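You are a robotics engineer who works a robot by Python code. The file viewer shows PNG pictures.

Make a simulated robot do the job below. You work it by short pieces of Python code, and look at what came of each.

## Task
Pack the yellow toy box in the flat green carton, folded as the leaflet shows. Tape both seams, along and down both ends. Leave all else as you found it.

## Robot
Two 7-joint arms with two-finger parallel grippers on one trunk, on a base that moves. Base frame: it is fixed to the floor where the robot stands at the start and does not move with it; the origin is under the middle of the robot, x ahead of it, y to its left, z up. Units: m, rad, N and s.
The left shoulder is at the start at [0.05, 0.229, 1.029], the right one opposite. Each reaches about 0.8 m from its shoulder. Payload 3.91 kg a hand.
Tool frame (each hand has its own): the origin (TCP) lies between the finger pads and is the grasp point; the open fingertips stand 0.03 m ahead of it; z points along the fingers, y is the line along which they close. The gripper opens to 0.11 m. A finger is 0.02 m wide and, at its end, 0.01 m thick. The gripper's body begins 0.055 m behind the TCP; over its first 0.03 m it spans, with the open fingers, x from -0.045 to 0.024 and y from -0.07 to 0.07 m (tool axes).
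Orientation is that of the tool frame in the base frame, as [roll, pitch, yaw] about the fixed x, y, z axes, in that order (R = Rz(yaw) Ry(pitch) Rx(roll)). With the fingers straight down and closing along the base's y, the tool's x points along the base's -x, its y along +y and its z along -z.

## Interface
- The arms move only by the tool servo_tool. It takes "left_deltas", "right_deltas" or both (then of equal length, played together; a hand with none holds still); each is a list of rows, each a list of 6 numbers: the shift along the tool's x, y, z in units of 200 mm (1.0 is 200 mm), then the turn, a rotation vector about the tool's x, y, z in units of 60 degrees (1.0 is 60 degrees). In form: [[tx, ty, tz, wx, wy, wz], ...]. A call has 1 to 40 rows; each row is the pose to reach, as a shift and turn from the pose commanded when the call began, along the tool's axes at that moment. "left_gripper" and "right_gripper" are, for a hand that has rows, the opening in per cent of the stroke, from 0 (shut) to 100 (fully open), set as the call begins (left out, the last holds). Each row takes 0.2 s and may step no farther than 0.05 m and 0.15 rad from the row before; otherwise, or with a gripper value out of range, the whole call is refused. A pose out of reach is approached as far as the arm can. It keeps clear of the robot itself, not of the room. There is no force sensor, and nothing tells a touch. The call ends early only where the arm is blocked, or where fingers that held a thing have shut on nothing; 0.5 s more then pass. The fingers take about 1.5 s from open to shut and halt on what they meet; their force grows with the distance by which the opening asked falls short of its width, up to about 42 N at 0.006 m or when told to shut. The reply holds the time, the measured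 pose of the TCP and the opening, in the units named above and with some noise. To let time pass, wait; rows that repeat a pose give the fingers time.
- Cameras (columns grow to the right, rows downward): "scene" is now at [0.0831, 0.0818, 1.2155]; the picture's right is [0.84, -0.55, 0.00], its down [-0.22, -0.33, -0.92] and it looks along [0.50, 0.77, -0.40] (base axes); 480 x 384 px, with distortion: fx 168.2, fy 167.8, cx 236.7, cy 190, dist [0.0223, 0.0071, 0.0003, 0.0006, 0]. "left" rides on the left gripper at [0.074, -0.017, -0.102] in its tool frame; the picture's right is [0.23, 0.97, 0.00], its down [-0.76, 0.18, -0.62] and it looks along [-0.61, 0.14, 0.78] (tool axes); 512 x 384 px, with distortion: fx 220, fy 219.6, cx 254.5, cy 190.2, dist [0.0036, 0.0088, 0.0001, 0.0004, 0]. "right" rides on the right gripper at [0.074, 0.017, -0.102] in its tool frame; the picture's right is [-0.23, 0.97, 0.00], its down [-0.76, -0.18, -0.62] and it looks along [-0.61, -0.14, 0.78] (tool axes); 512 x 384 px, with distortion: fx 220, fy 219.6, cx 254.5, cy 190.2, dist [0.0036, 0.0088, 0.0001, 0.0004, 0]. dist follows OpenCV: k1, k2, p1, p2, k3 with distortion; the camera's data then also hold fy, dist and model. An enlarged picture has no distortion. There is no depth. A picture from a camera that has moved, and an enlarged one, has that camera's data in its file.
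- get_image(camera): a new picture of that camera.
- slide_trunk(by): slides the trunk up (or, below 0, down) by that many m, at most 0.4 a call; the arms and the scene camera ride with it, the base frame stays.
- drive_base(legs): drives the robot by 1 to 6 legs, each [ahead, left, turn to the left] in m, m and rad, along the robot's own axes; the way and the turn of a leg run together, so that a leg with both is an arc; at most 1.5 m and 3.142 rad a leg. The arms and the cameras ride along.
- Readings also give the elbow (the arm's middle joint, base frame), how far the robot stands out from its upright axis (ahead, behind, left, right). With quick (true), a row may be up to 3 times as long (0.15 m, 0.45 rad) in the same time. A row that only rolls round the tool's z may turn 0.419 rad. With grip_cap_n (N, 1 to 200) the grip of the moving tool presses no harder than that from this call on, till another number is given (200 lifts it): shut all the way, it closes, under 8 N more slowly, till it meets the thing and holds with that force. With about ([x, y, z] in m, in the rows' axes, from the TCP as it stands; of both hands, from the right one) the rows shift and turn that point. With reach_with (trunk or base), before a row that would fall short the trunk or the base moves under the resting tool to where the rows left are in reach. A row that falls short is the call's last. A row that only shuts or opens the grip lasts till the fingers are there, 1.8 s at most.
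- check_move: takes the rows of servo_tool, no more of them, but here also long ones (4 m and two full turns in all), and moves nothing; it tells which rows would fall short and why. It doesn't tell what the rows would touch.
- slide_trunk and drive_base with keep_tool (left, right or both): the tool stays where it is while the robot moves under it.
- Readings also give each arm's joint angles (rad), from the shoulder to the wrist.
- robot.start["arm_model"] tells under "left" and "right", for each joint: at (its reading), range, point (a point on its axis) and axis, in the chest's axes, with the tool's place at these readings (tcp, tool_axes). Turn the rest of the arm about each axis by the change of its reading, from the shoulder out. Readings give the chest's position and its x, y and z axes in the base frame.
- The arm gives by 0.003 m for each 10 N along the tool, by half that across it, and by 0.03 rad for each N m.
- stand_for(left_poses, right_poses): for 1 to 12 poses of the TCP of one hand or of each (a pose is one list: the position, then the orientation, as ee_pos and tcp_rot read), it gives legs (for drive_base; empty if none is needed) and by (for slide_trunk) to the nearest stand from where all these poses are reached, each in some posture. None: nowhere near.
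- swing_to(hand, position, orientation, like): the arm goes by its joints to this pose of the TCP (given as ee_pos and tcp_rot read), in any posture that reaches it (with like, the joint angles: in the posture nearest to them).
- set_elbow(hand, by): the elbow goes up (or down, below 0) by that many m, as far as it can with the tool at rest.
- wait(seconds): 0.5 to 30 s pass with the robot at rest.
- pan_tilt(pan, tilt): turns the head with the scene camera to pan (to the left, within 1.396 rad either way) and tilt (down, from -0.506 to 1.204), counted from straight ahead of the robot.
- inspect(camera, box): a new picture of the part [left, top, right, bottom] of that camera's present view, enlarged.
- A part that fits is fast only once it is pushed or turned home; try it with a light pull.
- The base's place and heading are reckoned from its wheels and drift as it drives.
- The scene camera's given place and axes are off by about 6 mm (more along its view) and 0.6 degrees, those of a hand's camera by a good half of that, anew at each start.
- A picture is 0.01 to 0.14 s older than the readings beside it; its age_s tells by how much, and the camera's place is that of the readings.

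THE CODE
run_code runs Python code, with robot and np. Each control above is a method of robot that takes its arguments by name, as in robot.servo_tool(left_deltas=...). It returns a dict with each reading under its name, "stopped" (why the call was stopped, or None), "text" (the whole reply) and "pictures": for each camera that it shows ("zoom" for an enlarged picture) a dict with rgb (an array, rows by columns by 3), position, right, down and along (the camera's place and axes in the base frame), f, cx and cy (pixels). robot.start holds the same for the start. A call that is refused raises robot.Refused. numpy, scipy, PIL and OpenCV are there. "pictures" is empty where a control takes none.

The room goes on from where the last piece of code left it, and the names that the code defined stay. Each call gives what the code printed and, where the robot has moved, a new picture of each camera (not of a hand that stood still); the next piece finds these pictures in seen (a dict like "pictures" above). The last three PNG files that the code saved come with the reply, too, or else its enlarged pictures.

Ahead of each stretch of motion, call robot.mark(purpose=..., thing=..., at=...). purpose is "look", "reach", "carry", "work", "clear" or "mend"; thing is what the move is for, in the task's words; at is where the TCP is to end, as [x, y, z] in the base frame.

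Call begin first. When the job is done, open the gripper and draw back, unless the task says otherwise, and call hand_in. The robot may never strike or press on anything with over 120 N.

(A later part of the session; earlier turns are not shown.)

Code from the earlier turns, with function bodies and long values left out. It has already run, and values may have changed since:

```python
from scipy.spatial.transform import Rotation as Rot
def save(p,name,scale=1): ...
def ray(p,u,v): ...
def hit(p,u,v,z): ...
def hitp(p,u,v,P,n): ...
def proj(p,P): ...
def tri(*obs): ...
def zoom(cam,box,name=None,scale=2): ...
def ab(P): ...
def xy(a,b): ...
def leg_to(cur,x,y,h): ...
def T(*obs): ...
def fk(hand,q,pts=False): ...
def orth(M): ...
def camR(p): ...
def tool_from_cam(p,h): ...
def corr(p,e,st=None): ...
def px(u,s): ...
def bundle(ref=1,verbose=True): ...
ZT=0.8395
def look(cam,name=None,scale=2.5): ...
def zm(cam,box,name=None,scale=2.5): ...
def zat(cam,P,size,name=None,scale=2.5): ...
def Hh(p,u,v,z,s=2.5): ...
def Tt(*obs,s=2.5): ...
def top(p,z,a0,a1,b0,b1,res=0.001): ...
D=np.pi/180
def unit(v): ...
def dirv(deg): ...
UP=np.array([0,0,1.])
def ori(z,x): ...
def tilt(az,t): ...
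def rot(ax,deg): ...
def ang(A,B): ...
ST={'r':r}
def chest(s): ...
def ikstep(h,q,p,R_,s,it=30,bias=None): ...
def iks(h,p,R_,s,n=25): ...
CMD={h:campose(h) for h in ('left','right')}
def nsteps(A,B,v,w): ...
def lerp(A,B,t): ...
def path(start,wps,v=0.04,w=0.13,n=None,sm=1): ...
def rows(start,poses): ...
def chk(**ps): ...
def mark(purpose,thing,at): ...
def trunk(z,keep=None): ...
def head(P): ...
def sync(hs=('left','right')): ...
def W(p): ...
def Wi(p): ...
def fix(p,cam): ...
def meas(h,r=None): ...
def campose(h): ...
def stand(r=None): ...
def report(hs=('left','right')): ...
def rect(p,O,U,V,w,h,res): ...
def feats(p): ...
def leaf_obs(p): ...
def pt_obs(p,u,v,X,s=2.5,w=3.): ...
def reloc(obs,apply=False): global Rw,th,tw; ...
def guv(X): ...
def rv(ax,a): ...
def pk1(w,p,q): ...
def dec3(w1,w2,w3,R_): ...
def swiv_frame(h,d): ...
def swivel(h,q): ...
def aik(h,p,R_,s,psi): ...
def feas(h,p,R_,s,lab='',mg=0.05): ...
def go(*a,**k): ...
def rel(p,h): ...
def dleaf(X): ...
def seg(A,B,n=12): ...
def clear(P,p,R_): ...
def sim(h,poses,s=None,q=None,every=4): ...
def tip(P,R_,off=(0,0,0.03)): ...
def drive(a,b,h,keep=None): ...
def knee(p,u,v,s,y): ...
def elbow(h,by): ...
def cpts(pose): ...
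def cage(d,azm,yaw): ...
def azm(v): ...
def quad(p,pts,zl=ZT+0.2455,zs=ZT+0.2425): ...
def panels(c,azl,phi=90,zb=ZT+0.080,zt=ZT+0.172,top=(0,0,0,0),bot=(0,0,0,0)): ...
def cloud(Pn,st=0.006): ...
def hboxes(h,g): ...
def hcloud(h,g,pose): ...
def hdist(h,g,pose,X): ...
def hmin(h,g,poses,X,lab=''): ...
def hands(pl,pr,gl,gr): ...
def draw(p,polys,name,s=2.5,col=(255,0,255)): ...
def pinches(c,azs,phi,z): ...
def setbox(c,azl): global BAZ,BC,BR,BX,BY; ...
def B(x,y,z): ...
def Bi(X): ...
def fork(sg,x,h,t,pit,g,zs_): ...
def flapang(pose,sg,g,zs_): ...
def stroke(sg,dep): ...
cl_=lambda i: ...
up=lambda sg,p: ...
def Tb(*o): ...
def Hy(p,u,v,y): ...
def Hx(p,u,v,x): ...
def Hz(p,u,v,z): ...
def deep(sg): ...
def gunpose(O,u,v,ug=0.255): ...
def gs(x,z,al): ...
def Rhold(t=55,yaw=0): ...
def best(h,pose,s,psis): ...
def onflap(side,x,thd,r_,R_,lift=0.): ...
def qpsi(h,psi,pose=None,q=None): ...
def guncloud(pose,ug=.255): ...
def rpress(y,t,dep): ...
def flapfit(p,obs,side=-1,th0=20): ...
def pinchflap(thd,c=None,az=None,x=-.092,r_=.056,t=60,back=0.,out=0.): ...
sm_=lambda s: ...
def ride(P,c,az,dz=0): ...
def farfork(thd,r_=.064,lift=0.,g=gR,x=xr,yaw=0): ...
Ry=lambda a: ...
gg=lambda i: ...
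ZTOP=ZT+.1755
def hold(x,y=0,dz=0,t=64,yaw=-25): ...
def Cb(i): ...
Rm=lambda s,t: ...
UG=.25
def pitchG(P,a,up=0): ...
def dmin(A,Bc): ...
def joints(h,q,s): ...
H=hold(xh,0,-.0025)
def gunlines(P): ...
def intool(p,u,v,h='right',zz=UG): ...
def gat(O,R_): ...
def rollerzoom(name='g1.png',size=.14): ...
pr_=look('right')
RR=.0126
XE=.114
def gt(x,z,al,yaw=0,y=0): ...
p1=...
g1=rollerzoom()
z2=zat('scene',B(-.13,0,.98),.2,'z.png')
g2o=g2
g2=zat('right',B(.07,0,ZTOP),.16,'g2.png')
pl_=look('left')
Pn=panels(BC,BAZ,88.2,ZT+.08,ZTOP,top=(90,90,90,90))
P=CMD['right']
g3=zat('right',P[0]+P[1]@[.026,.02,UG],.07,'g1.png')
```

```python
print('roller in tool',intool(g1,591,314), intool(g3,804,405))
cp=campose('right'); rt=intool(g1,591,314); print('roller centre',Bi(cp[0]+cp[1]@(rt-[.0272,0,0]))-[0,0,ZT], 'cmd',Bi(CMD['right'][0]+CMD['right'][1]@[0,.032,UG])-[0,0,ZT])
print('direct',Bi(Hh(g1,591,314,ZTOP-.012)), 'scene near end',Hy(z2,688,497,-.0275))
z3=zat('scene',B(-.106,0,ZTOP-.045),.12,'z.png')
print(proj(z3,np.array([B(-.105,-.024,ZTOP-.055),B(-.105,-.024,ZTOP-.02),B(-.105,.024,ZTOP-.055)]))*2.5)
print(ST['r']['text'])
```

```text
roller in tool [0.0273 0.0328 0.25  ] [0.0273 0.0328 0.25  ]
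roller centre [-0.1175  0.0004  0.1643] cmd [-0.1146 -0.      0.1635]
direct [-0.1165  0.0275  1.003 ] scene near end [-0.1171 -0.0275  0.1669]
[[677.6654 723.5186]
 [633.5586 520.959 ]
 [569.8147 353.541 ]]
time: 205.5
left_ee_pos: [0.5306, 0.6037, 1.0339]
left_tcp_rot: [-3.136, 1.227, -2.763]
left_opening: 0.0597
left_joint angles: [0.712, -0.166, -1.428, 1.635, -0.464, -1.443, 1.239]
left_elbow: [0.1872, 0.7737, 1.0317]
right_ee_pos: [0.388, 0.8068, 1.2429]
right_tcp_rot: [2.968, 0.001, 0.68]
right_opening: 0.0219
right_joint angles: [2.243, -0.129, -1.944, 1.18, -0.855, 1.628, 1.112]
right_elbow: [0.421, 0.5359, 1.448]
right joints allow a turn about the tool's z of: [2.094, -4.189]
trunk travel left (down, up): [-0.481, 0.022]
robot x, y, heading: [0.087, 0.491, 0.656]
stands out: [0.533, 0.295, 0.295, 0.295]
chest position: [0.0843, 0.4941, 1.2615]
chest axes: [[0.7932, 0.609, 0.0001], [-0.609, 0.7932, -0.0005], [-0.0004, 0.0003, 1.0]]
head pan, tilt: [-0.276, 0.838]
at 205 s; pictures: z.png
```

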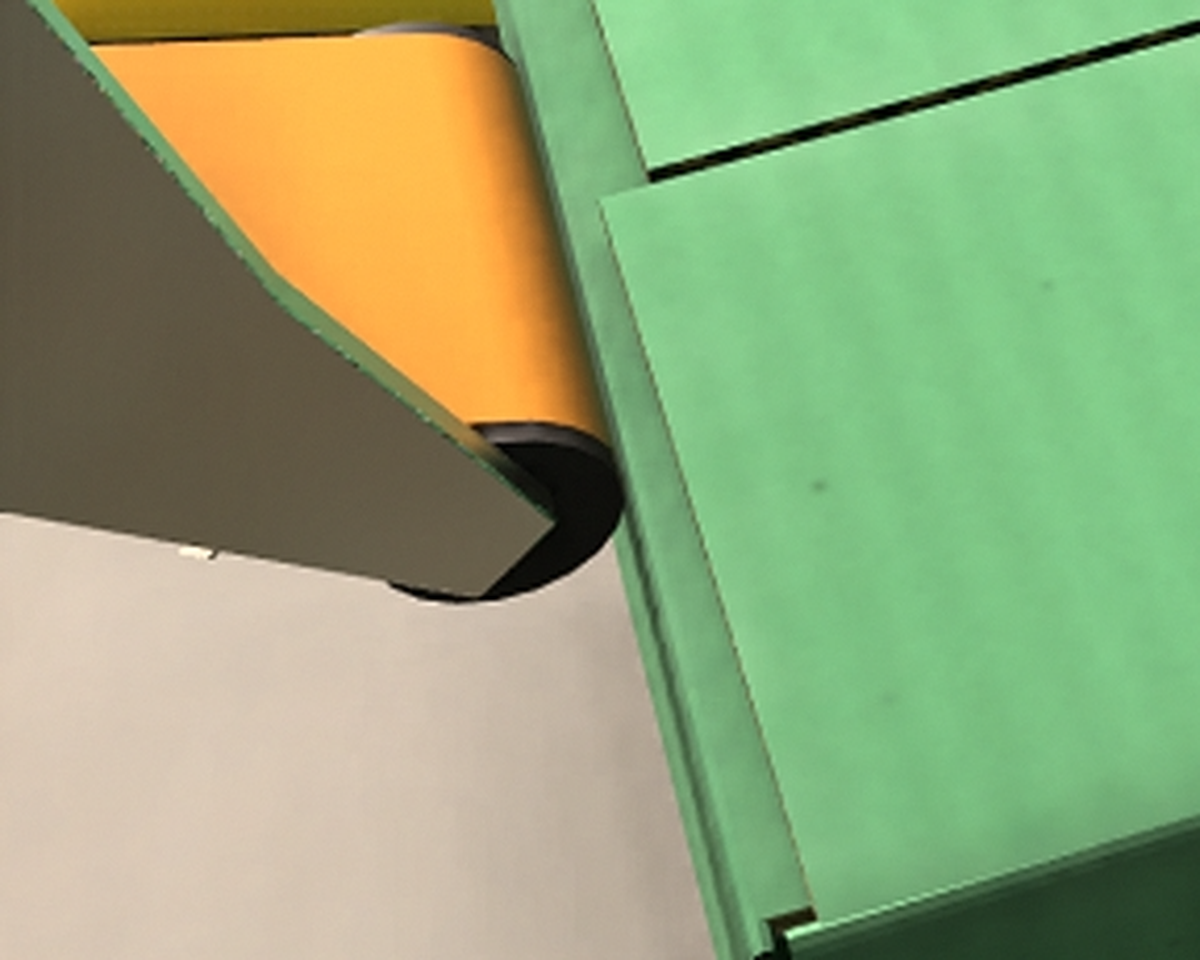

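```python
setbox(B(.0093,-.001,0),BAZ); Pn=panels(BC,BAZ,88.2,ZT+.08,ZTOP,top=(90,90,90,90))
def armcloud(h,q=None,s=None):
    P=joints(h,ST['r'][h+'_joint angles'] if q is None else q,stand() if s is None else s); return np.vstack([seg(P[1],P[3]),seg(P[3],P[5])])
A1=25
p1=path(CMD['right'],[gt(-XE-RR-.006,ZTOP-.016,13,-1.6),gt(-XE-RR-.006,ZTOP-.052,A1,-1.6),gt(-XE-RR-.002,ZTOP-.055,A1,-1.6)],n=5)
sim('right',p1+[gt(-XE-RR,ZTOP,A1)],every=2); assert ST['short']==0
print(dleaf(guncloud(p1[-1])).min(),dmin(guncloud(p1[-1]),armcloud('left'))-.06,dmin(hcloud('right',.022,p1[-1]),armcloud('left'))-.06,dleaf(hcloud('right',.022,p1[-1])).min())
assert dleaf(guncloud(p1[-1])).min()>.02 and dleaf(hcloud('right',.022,p1[-1])).min()>.03
H=(CMD['left'][0]-UP*.004,CMD['left'][1])
mark('mend','tape on the bottom seam',p1[-1][0])
go(right=p1,left=path(CMD['left'],[H],n=3))
pr_=look('right'); draw(rel(pr_,'right'),Pn[[1,7,9,11]],'r.png'); pl_=look('left'); draw(pl_,Pn[[0,1,2]],'l.png'); g1=rollerzoom()
```

```text
0 [0.676 0.591 1.232] q [ 2.22 -0.24 -1.96  1.08 -0.86  1.67  1.11] psi 135 elb [0.59 0.34 1.44] wr [0.67 0.63 1.42] 
2 [0.669 0.616 1.203] q [ 2.15 -0.4  -2.02  0.92 -0.88  1.74  1.1 ] psi 137 elb [0.58 0.39 1.41] wr [0.65 0.68 1.38] 
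3 [0.667 0.626 1.188] q [ 1.84 -0.4  -1.59  0.86 -1.44  2.01  1.2 ] psi 102 elb [0.61 0.4  1.34] wr [0.65 0.69 1.36] SHORT 0.003
4 [0.665 0.633 1.173] q [ 1.81 -0.4  -1.6   0.89 -1.47  2.01  1.23] psi 102 elb [0.61 0.4  1.33] wr [0.64 0.69 1.35] SHORT 0.014
5 [0.662 0.63  1.228] q [ 1.99 -0.4  -1.67  0.86 -1.28  2.01  1.15] psi 113 elb [0.59 0.39 1.37] wr [0.64 0.69 1.4 ] SHORT 0.015
right leaflet clearance [0.309 0.247 0.129] [4 4 4]
Traceback (most recent call last):
  File "code104", line 6, in <module>
    sim('right',p1+[gt(-XE-RR,ZTOP,A1)],every=2); assert ST['short']==0
                                                         ^^^^^^^^^^^^^^
AssertionError
at 205 s; pictures: none, as the robot has not moved
```

```python
A1=16
p1=path(CMD['right'],[gt(-XE-RR-.005,ZTOP-.016,12,-1.6),gt(-XE-RR-.005,ZTOP-.052,A1,-1.6),gt(-XE-RR-.002,ZTOP-.055,A1,-1.6)],n=4)
sim('right',p1+[gt(-XE-RR,ZTOP,A1)],every=2); assert ST['short']==0
assert dleaf(guncloud(p1[-1])).min()>.02 and dleaf(hcloud('right',.022,p1[-1])).min()>.03
H=(CMD['left'][0]-UP*.004,CMD['left'][1])
mark('mend','tape on the bottom seam',p1[-1][0])
go(right=p1,left=path(CMD['left'],[H],n=3))
pr_=look('right'); draw(rel(pr_,'right'),Pn[[1,7,9,11]],'r.png'); pl_=look('left'); draw(pl_,Pn[[0,1,2]],'l.png'); g1=rollerzoom()
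```

```text
0 [0.678 0.585 1.233] q [ 2.23 -0.2  -1.96  1.12 -0.86  1.65  1.12] psi 134 elb [0.6  0.33 1.44] wr [0.67 0.62 1.42] 
2 [0.674 0.597 1.205] q [ 2.18 -0.27 -1.99  1.09 -0.88  1.64  1.13] psi 135 elb [0.59 0.35 1.42] wr [0.66 0.64 1.39] 
4 [0.672 0.596 1.246] q [ 2.24 -0.29 -1.96  1.01 -0.86  1.74  1.07] psi 136 elb [0.58 0.36 1.44] wr [0.66 0.65 1.43] 
right leaflet clearance [0.395 0.261 0.132] [3 3 3]
left cmd [0.7292 0.3294 1.0282] | meas [ 0.1 -0.6  3.9] cam [0.  0.7 3.9] fk [ 1.5 -3.3  4.5] rot [-0.2 -0.6 -0. ] open 0.0597 elb [0.48 0.62 1.04] q [ 0.71 -0.17 -1.43  1.63 -0.48 -1.44  1.24]
right cmd [0.6739 0.5989 1.1915] | meas [ 0.1 -0.4  1.2] cam [ 0.  -1.4  1.4] fk [ 2.2 -3.4  0.6] rot [-0.   0.   0.1] open 0.0219 elb [0.59 0.36 1.42] q [ 2.16 -0.28 -2.    1.09 -0.9   1.64  1.14]
t 206.8 stand [ 0.2772  0.4103 13.2464  1.2616]
at 207 s; pictures: scene, right, r.png, l.png, g1.png
```

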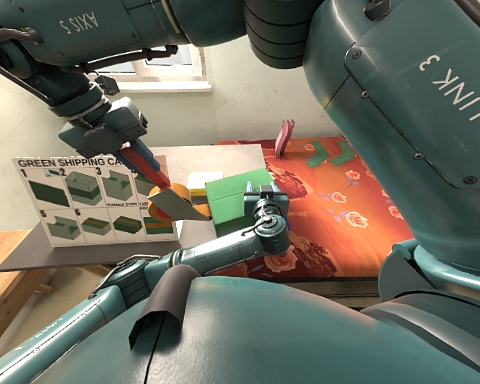

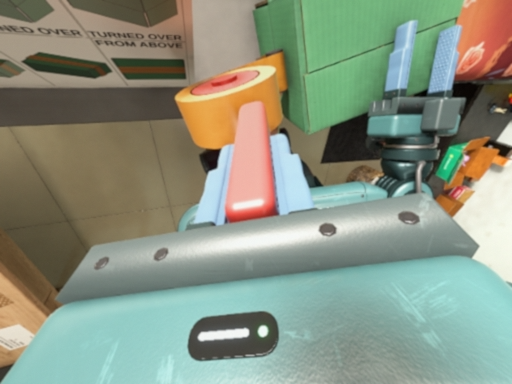

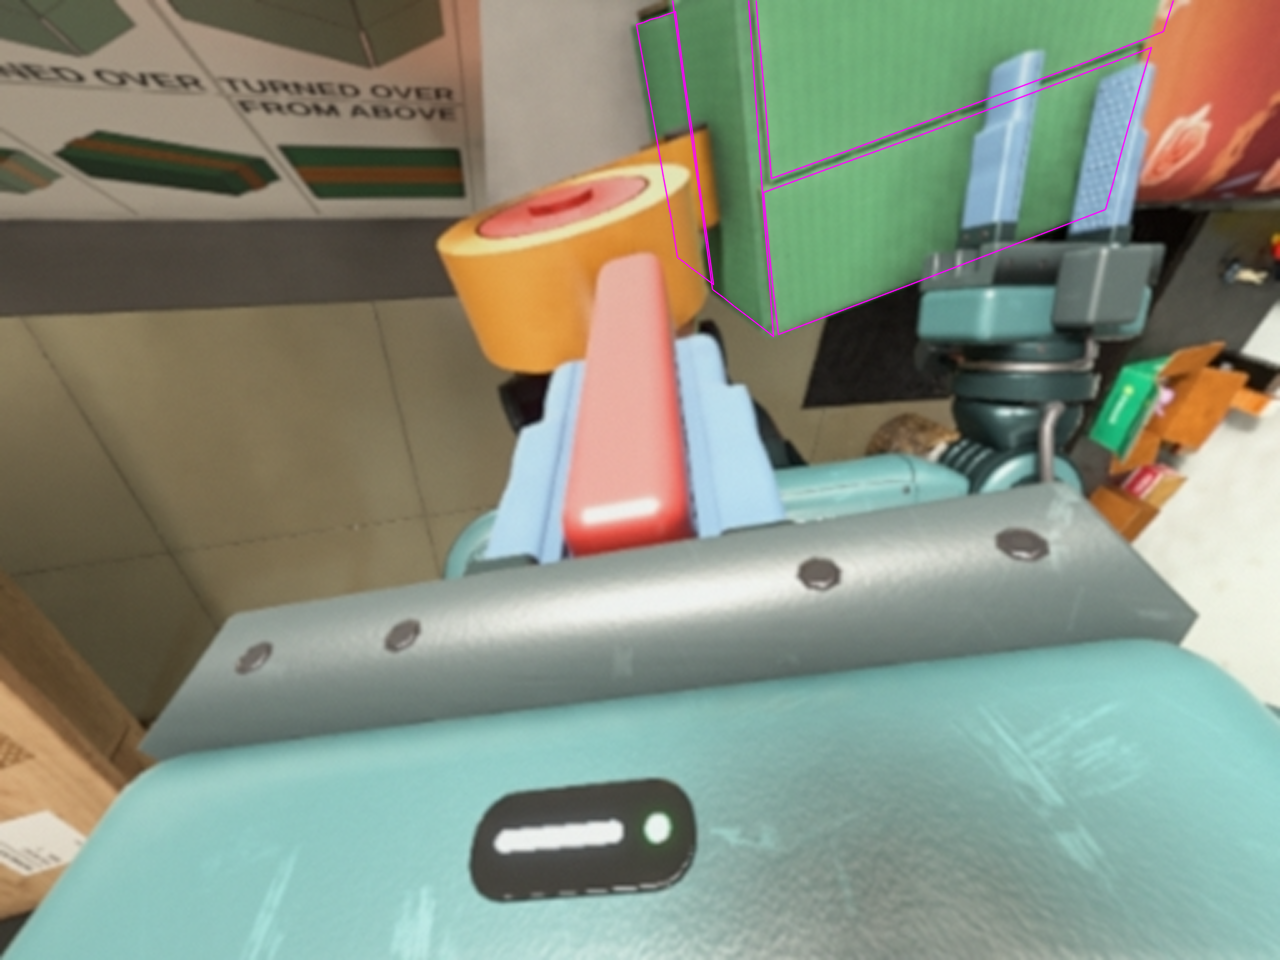

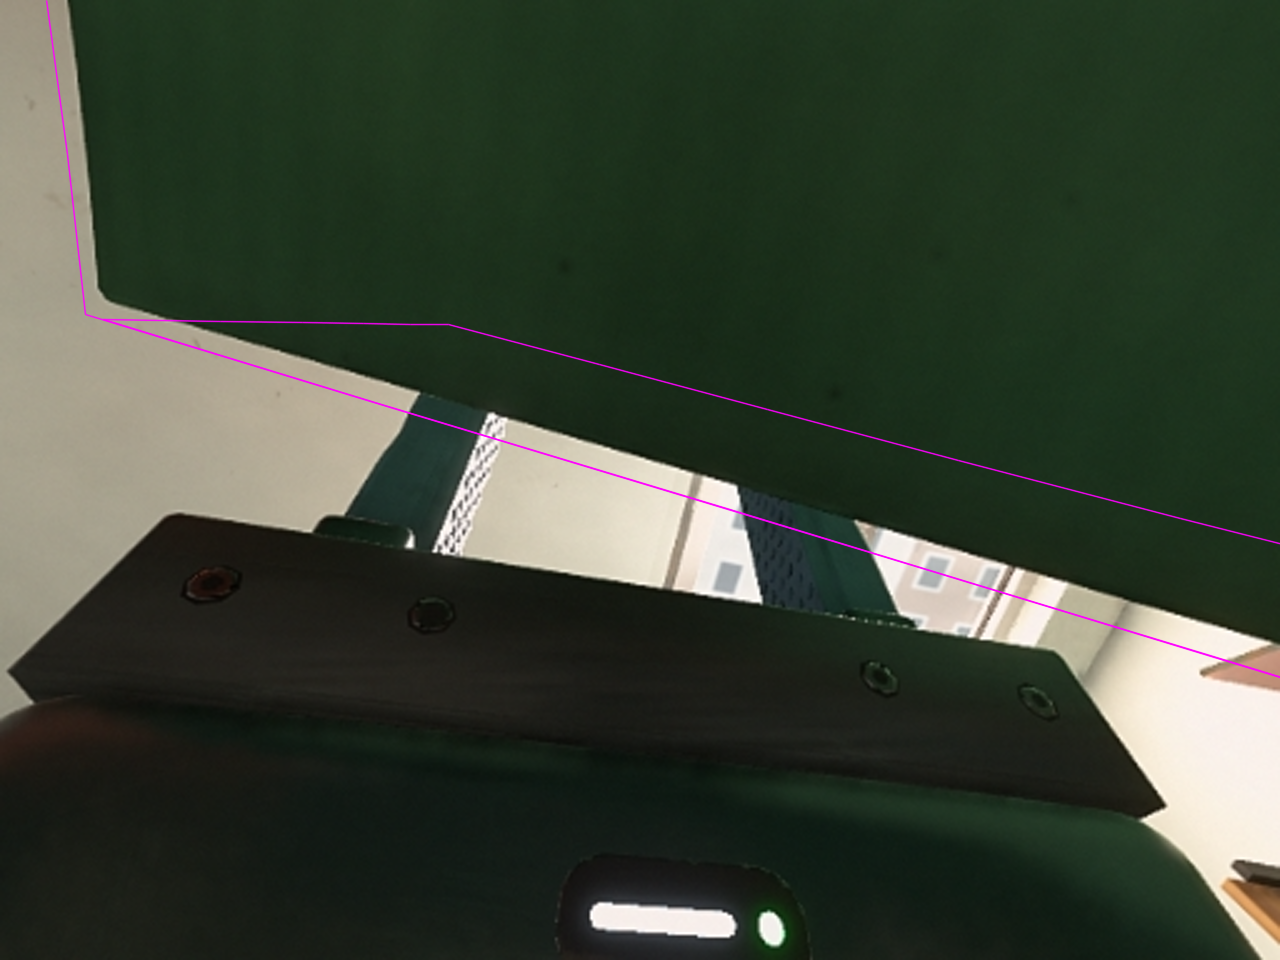

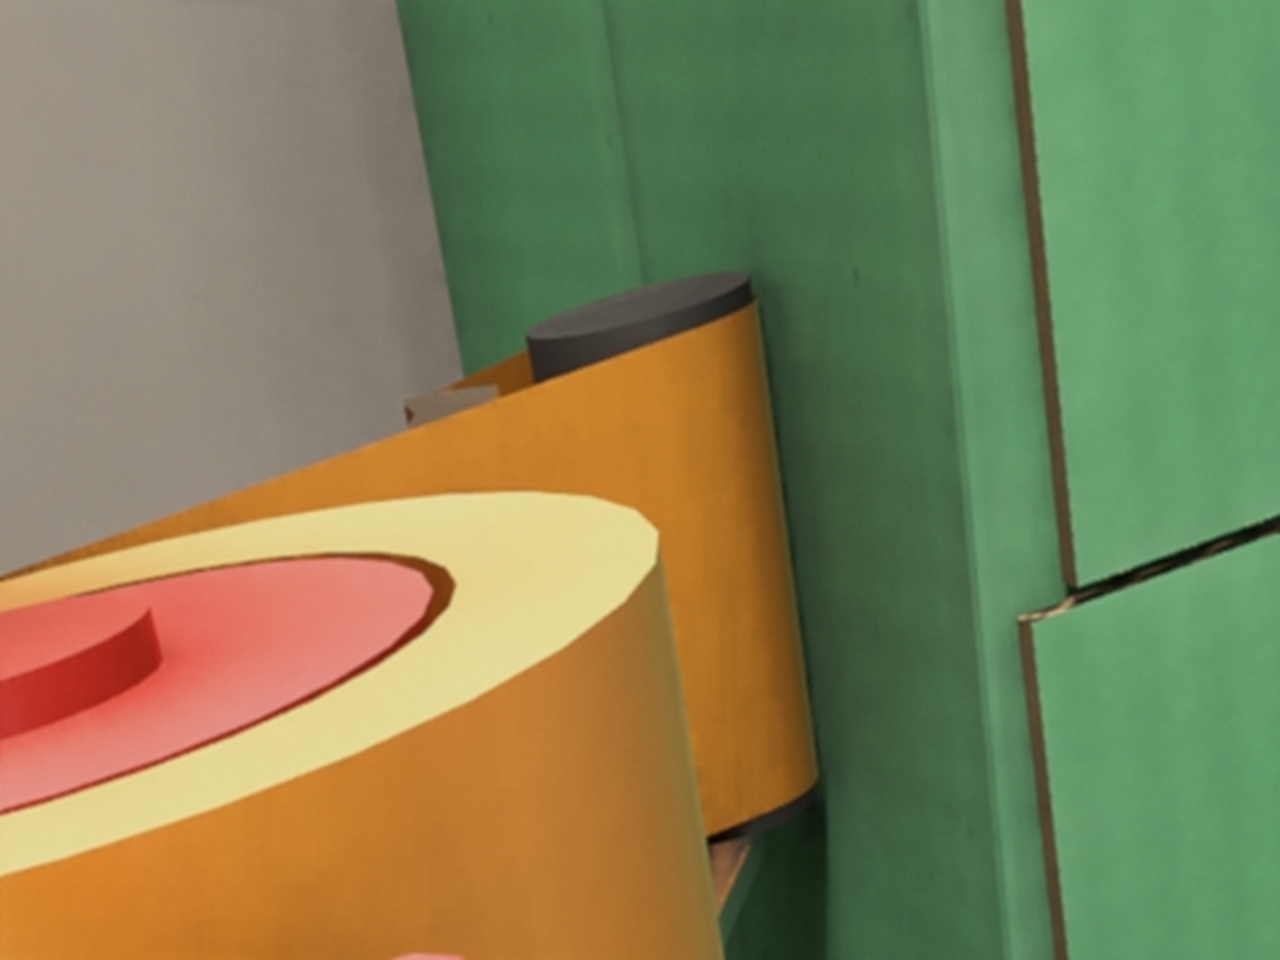

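```python
H=(CMD['left'][0]-UP*.0025,CMD['left'][1])
mark('work','tape on the bottom seam',gt(XE+RR,ZTOP-.07,-52)[0])
go(left=[H],right=[gt(-XE-RR+.001,ZTOP-.055,A1,-1.6),gt(-XE-RR+.010,ZTOP-.055,A1,-1.6)])
def gforce():
    c=campose('right'); rv=Rot.from_matrix(c[1]@CMD['right'][1].T).as_rotvec(); m=meas('right'); rv2=Rot.from_matrix(m[1]@CMD['right'][1].T).as_rotvec()
    print('across N',((rv@BY)/.03/UG).round(1),((rv2@BY)/.03/UG).round(1),'along N',((CMD['right'][0]-(c[0]+m[0])/2)@c[1][:,2]/.0003).round(0),'roller',(Bi(c[0]+c[1]@[0,.0328,UG])-[0,0,ZTOP]).round(4))
gforce(); g1=rollerzoom(); z2=zat('scene',B(-.13,0,.98),.2,'z.png'); pl_=look('left'); draw(pl_,Pn[[0,1,2]],'l.png')
```

```text
left cmd [0.7292 0.3294 1.0257] | meas [ 0.4 -0.4  6.2] cam [-0.8 -1.4  6.3] fk [ 1.9 -3.9  7.2] rot [-0.3 -0.9 -0. ] open 0.0597 elb [0.48 0.62 1.04] q [ 0.71 -0.17 -1.44  1.62 -0.48 -1.43  1.25]
right cmd [0.6773 0.5874 1.1915] | meas [-1.   4.   1.8] cam [-2.1  1.8  2. ] fk [ 1.1 -0.9  1.6] rot [2.  0.5 0.1] open 0.0219 elb [0.6  0.34 1.43] q [ 2.17 -0.22 -2.    1.16 -0.9   1.59  1.15]
t 207.6 stand [ 0.2772  0.4103 13.2464  1.262 ]
across N 4.7 4.6 along N 9.0 roller [-0.1264 -0.0011 -0.0562]
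at 208 s; pictures: scene, right, g1.png, z.png, l.png
```

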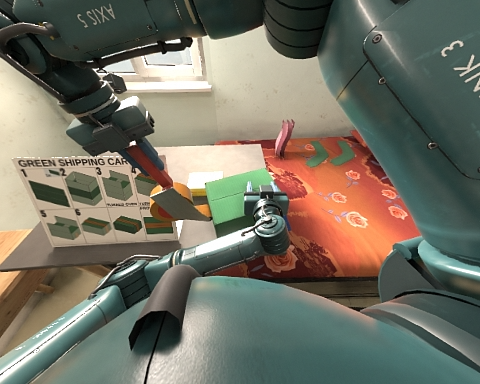

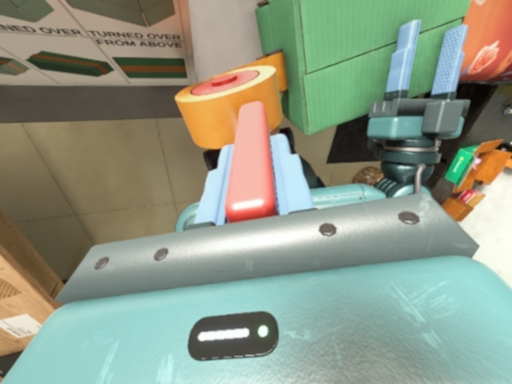

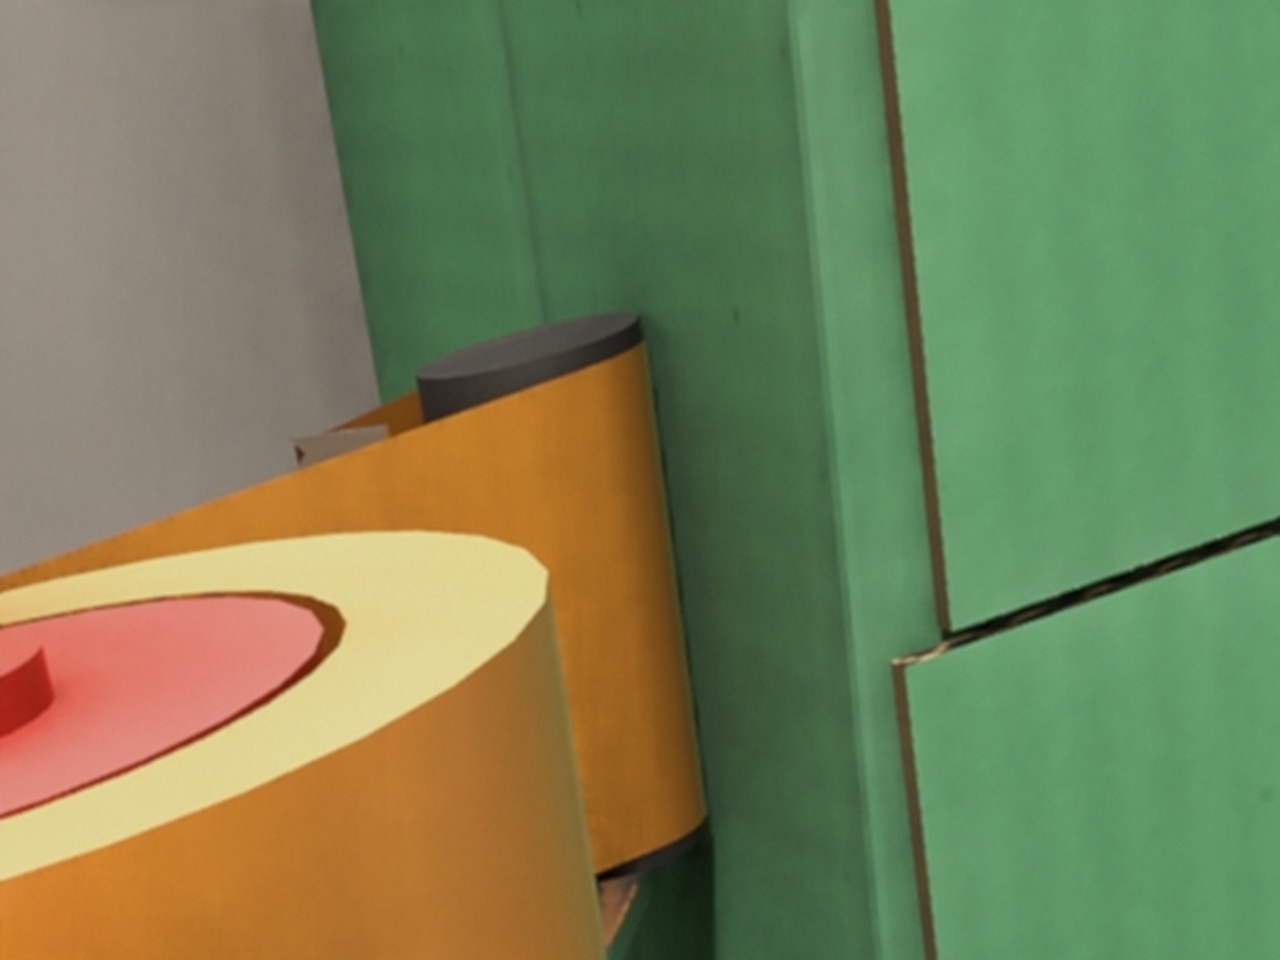

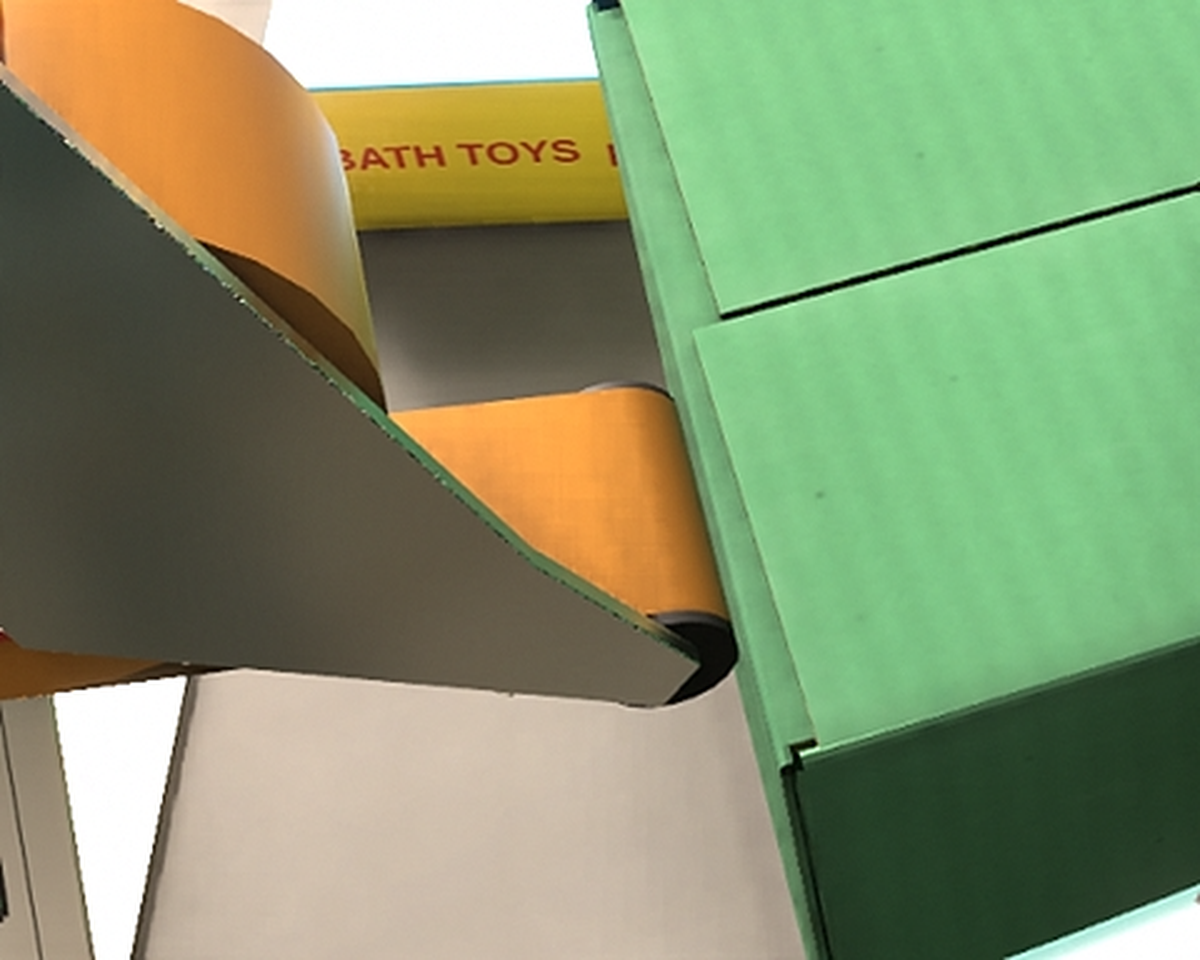

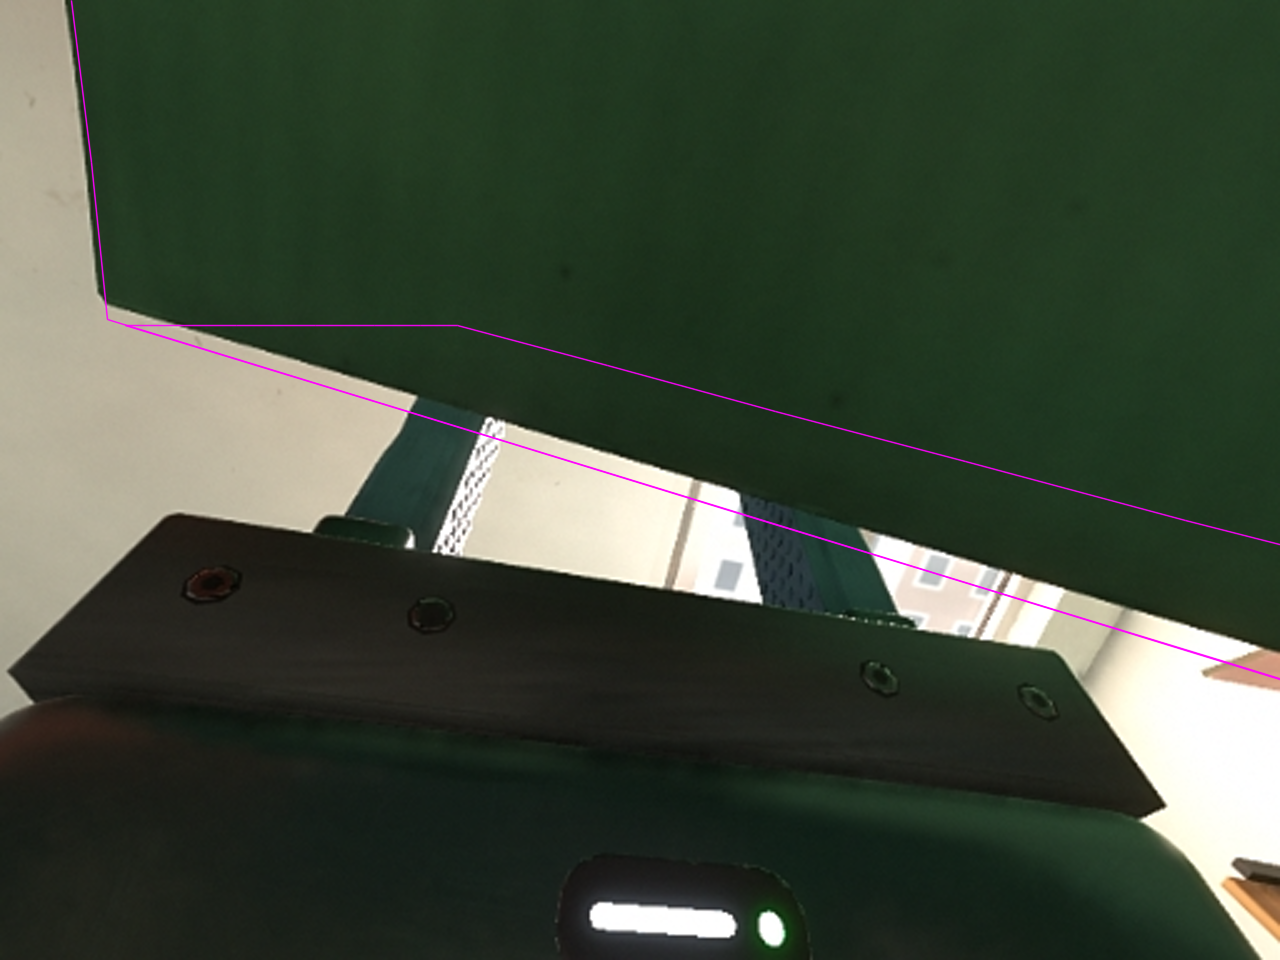

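```python
go(right=[gt(-XE-RR+.0135,ZTOP-.055,A1,-1.6),gt(-XE-RR+.0135,ZTOP-.048,A1,-1.6),gt(-XE-RR+.0135,ZTOP-.039,A1,-1.6)])
gforce(); g1=rollerzoom(); z2=zat('scene',B(-.12,0,.97),.13,'z.png'); pl_=look('left'); draw(pl_,Pn[[0,1,2]],'l.png')
```

```text
right cmd [0.6783 0.5841 1.2075] | meas [-0.3  0.7  1.8] cam [-0.6  1.6  1.2] fk [ 1.1 -1.2  1. ] rot [2.2 0.4 0.1] open 0.0219 elb [0.6  0.34 1.43] q [ 2.19 -0.21 -1.98  1.16 -0.89  1.62  1.13]
t 208.6 stand [ 0.2772  0.4103 13.2464  1.2619]
across N 5.2 5.1 along N 6.0 roller [-0.1231  0.001  -0.0413]
at 209 s; pictures: scene, right, g1.png, z.png, l.png
```

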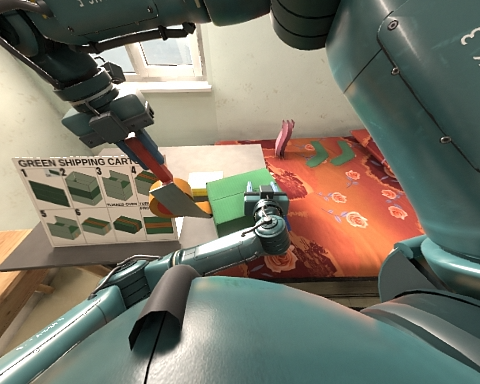

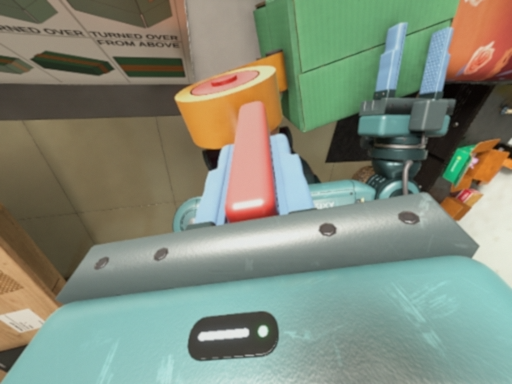

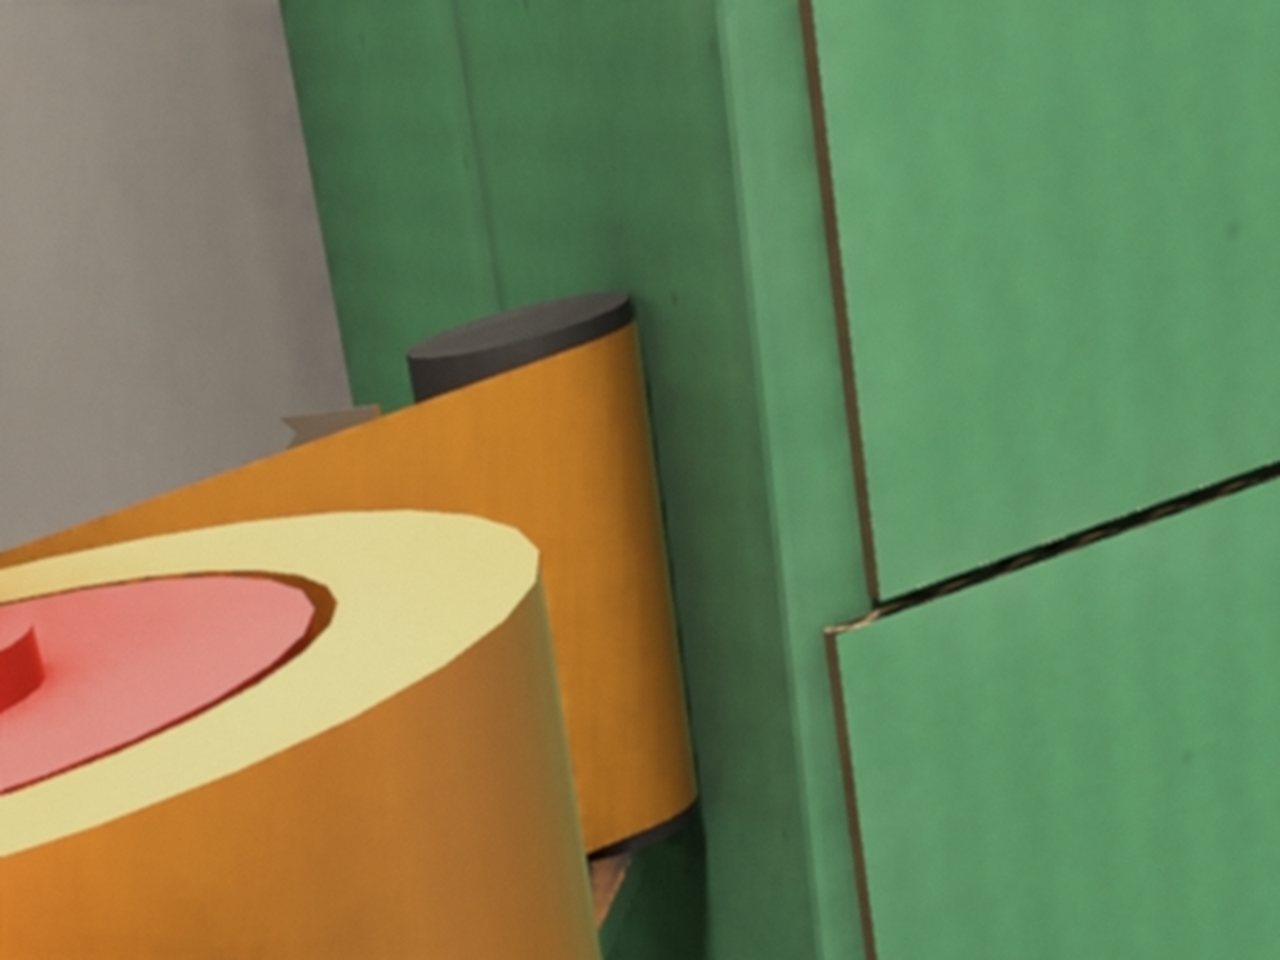

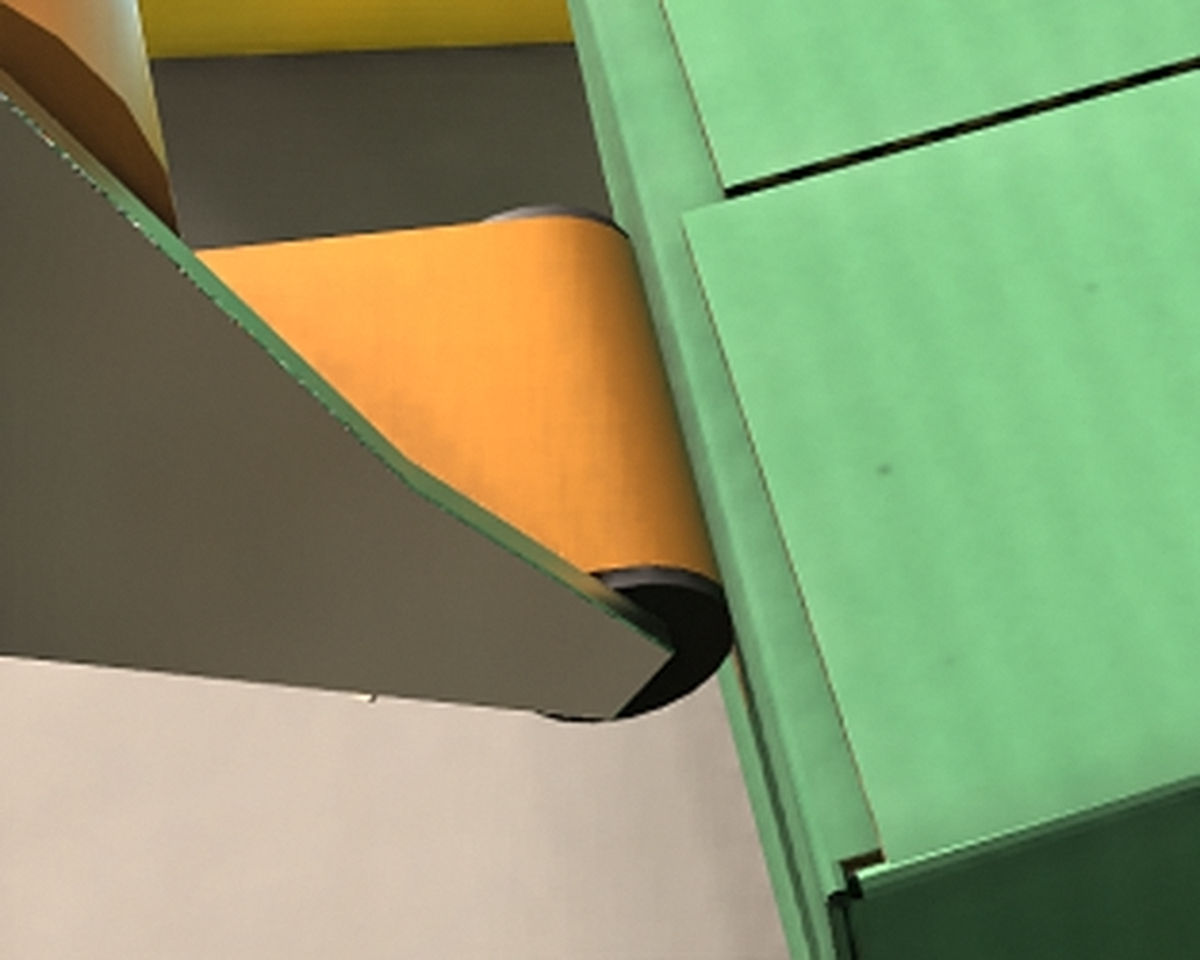

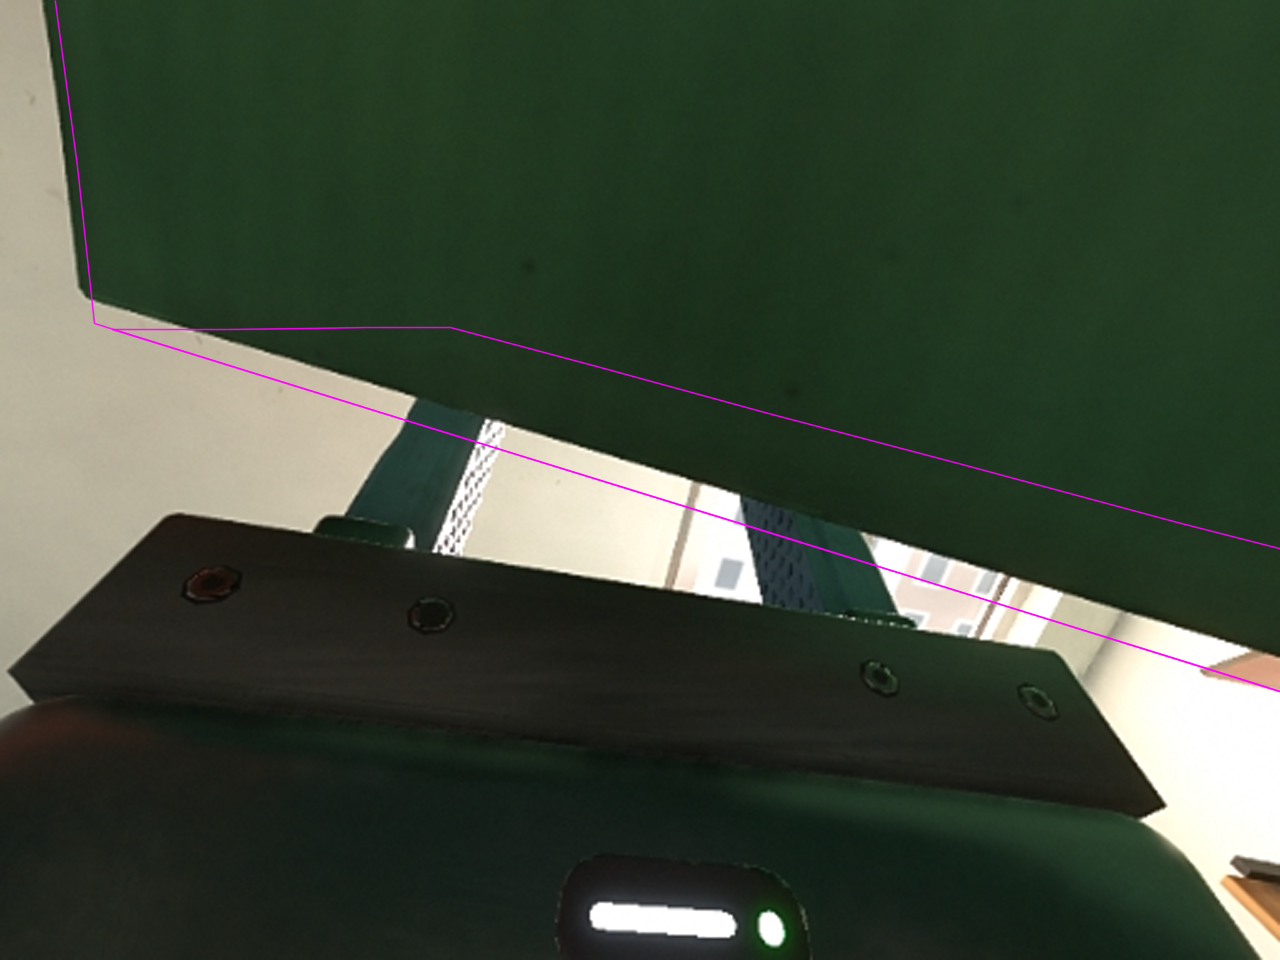

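```python
setbox(B(.0025,0,0),BAZ); ZTOP=ZT+.1732
def gp(x,z,al,nd,F,yaw=0,T=0.):
    "command that puts the roller at (x,z) pressing with F; nd: the surface normal's angle from up toward +x"
    n=BX*np.sin(nd*D)+UP*np.cos(nd*D); t=BX*np.cos(nd*D)-UP*np.sin(nd*D); f=-F*n+T*t
    P=gt(x,z,al,yaw); R_=P[1]; r_=R_@[0,.032,UG]; fl=R_.T@f
    d=R_@(fl*[.00015,.00015,.0003])+np.cross(.03*np.cross(r_,f),r_)
    return P[0]+d,R_
def corner(sg,nd): "roller centre on the rounded edge"; e=.005; return sg*(XE-e)+(RR+e)*np.sin(nd*D),ZTOP-e+(RR+e)*np.cos(nd*D)
p2=[gp(-XE-RR,ZTOP-d,A1,-90,6.5,-1.6) for d in (.038,.027,.016,.005)]+[gp(*corner(-1,nd),al,nd,F,yw,T) for nd,al,F,yw,T in ((-68,15,7,-1.4,.5),(-45,14,8,-1,1),(-22,13,10,-.6,1.5),(0,12,11,0,2))]+[gp(-.09,ZTOP+RR,10,0,11,0,2)]
for p in [CMD['right']]+p2: print((Bi(p[0]+p[1]@[0,.032,UG])-[0,0,ZTOP]).round(4))
sim('right',p2,every=20); assert ST['short']==0
H=(CMD['left'][0]-UP*.002,CMD['left'][1])
go(left=[H],right=p2)
Pn=panels(BC,BAZ,88.2,ZT+.08,ZTOP,top=(90,90,90,90))
def rollerzoom(name='g1.png',size=.14): P=campose('right'); return zat('right',P[0]+P[1]@[.011,.032,UG],size,name)
gforce(); g1=rollerzoom(size=.2); z2=zat('scene',B(-.09,0,1.0),.2,'z.png'); pl_=look('left'); draw(pl_,Pn[[0,1,2]],'l.png')
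```

```text
[-0.1156  0.     -0.0367]
[-0.1151  0.0001 -0.0338]
[-0.1151  0.0001 -0.0228]
[-0.1151  0.0001 -0.0118]
[-0.1151  0.0001 -0.0008]
[-0.1147  0.0001  0.0046]
[-0.1129  0.0001  0.0086]
[-0.1113  0.0001  0.0098]
[-0.1115  0.      0.0082]
[-0.0919  0.      0.0085]
0 [0.679 0.584 1.21 ] q [ 2.19 -0.24 -1.99  1.12 -0.89  1.66  1.13] psi 135 elb [0.6  0.34 1.43] wr [0.67 0.63 1.39] 
8 [0.689 0.537 1.262] q [ 2.28 -0.02 -1.93  1.28 -0.87  1.64  1.08] psi 131 elb [0.61 0.28 1.46] wr [0.68 0.57 1.45] 
right leaflet clearance [0.411 0.275 0.14 ] [0 0 0]
left cmd [0.7292 0.3294 1.0237] | meas [-1.4 -1.9  9. ] cam [ 0.2 -1.2  8.1] fk [ 2.1 -3.8  8.5] rot [-0.3 -1.4 -0.2] open 0.0597 elb [0.48 0.63 1.03] q [ 0.7  -0.16 -1.44  1.62 -0.49 -1.43  1.25]
right cmd [0.6894 0.5369 1.2619] | meas [-2.7  4.4  4.1] cam [-2.5  3.6  4.1] fk [-0.1  1.4  4.6] rot [2.3 0.8 0. ] open 0.0219 elb [0.6  0.27 1.46] q [ 2.28  0.   -1.9   1.29 -0.87  1.63  1.08]
t 210.9 stand [ 0.2772  0.4102 13.2464  1.262 ]
across N 5.5 5.5 along N 16.0 roller [-0.1053 -0.0018  0.0098]
at 211 s; pictures: scene, right, g1.png, z.png, l.png
```

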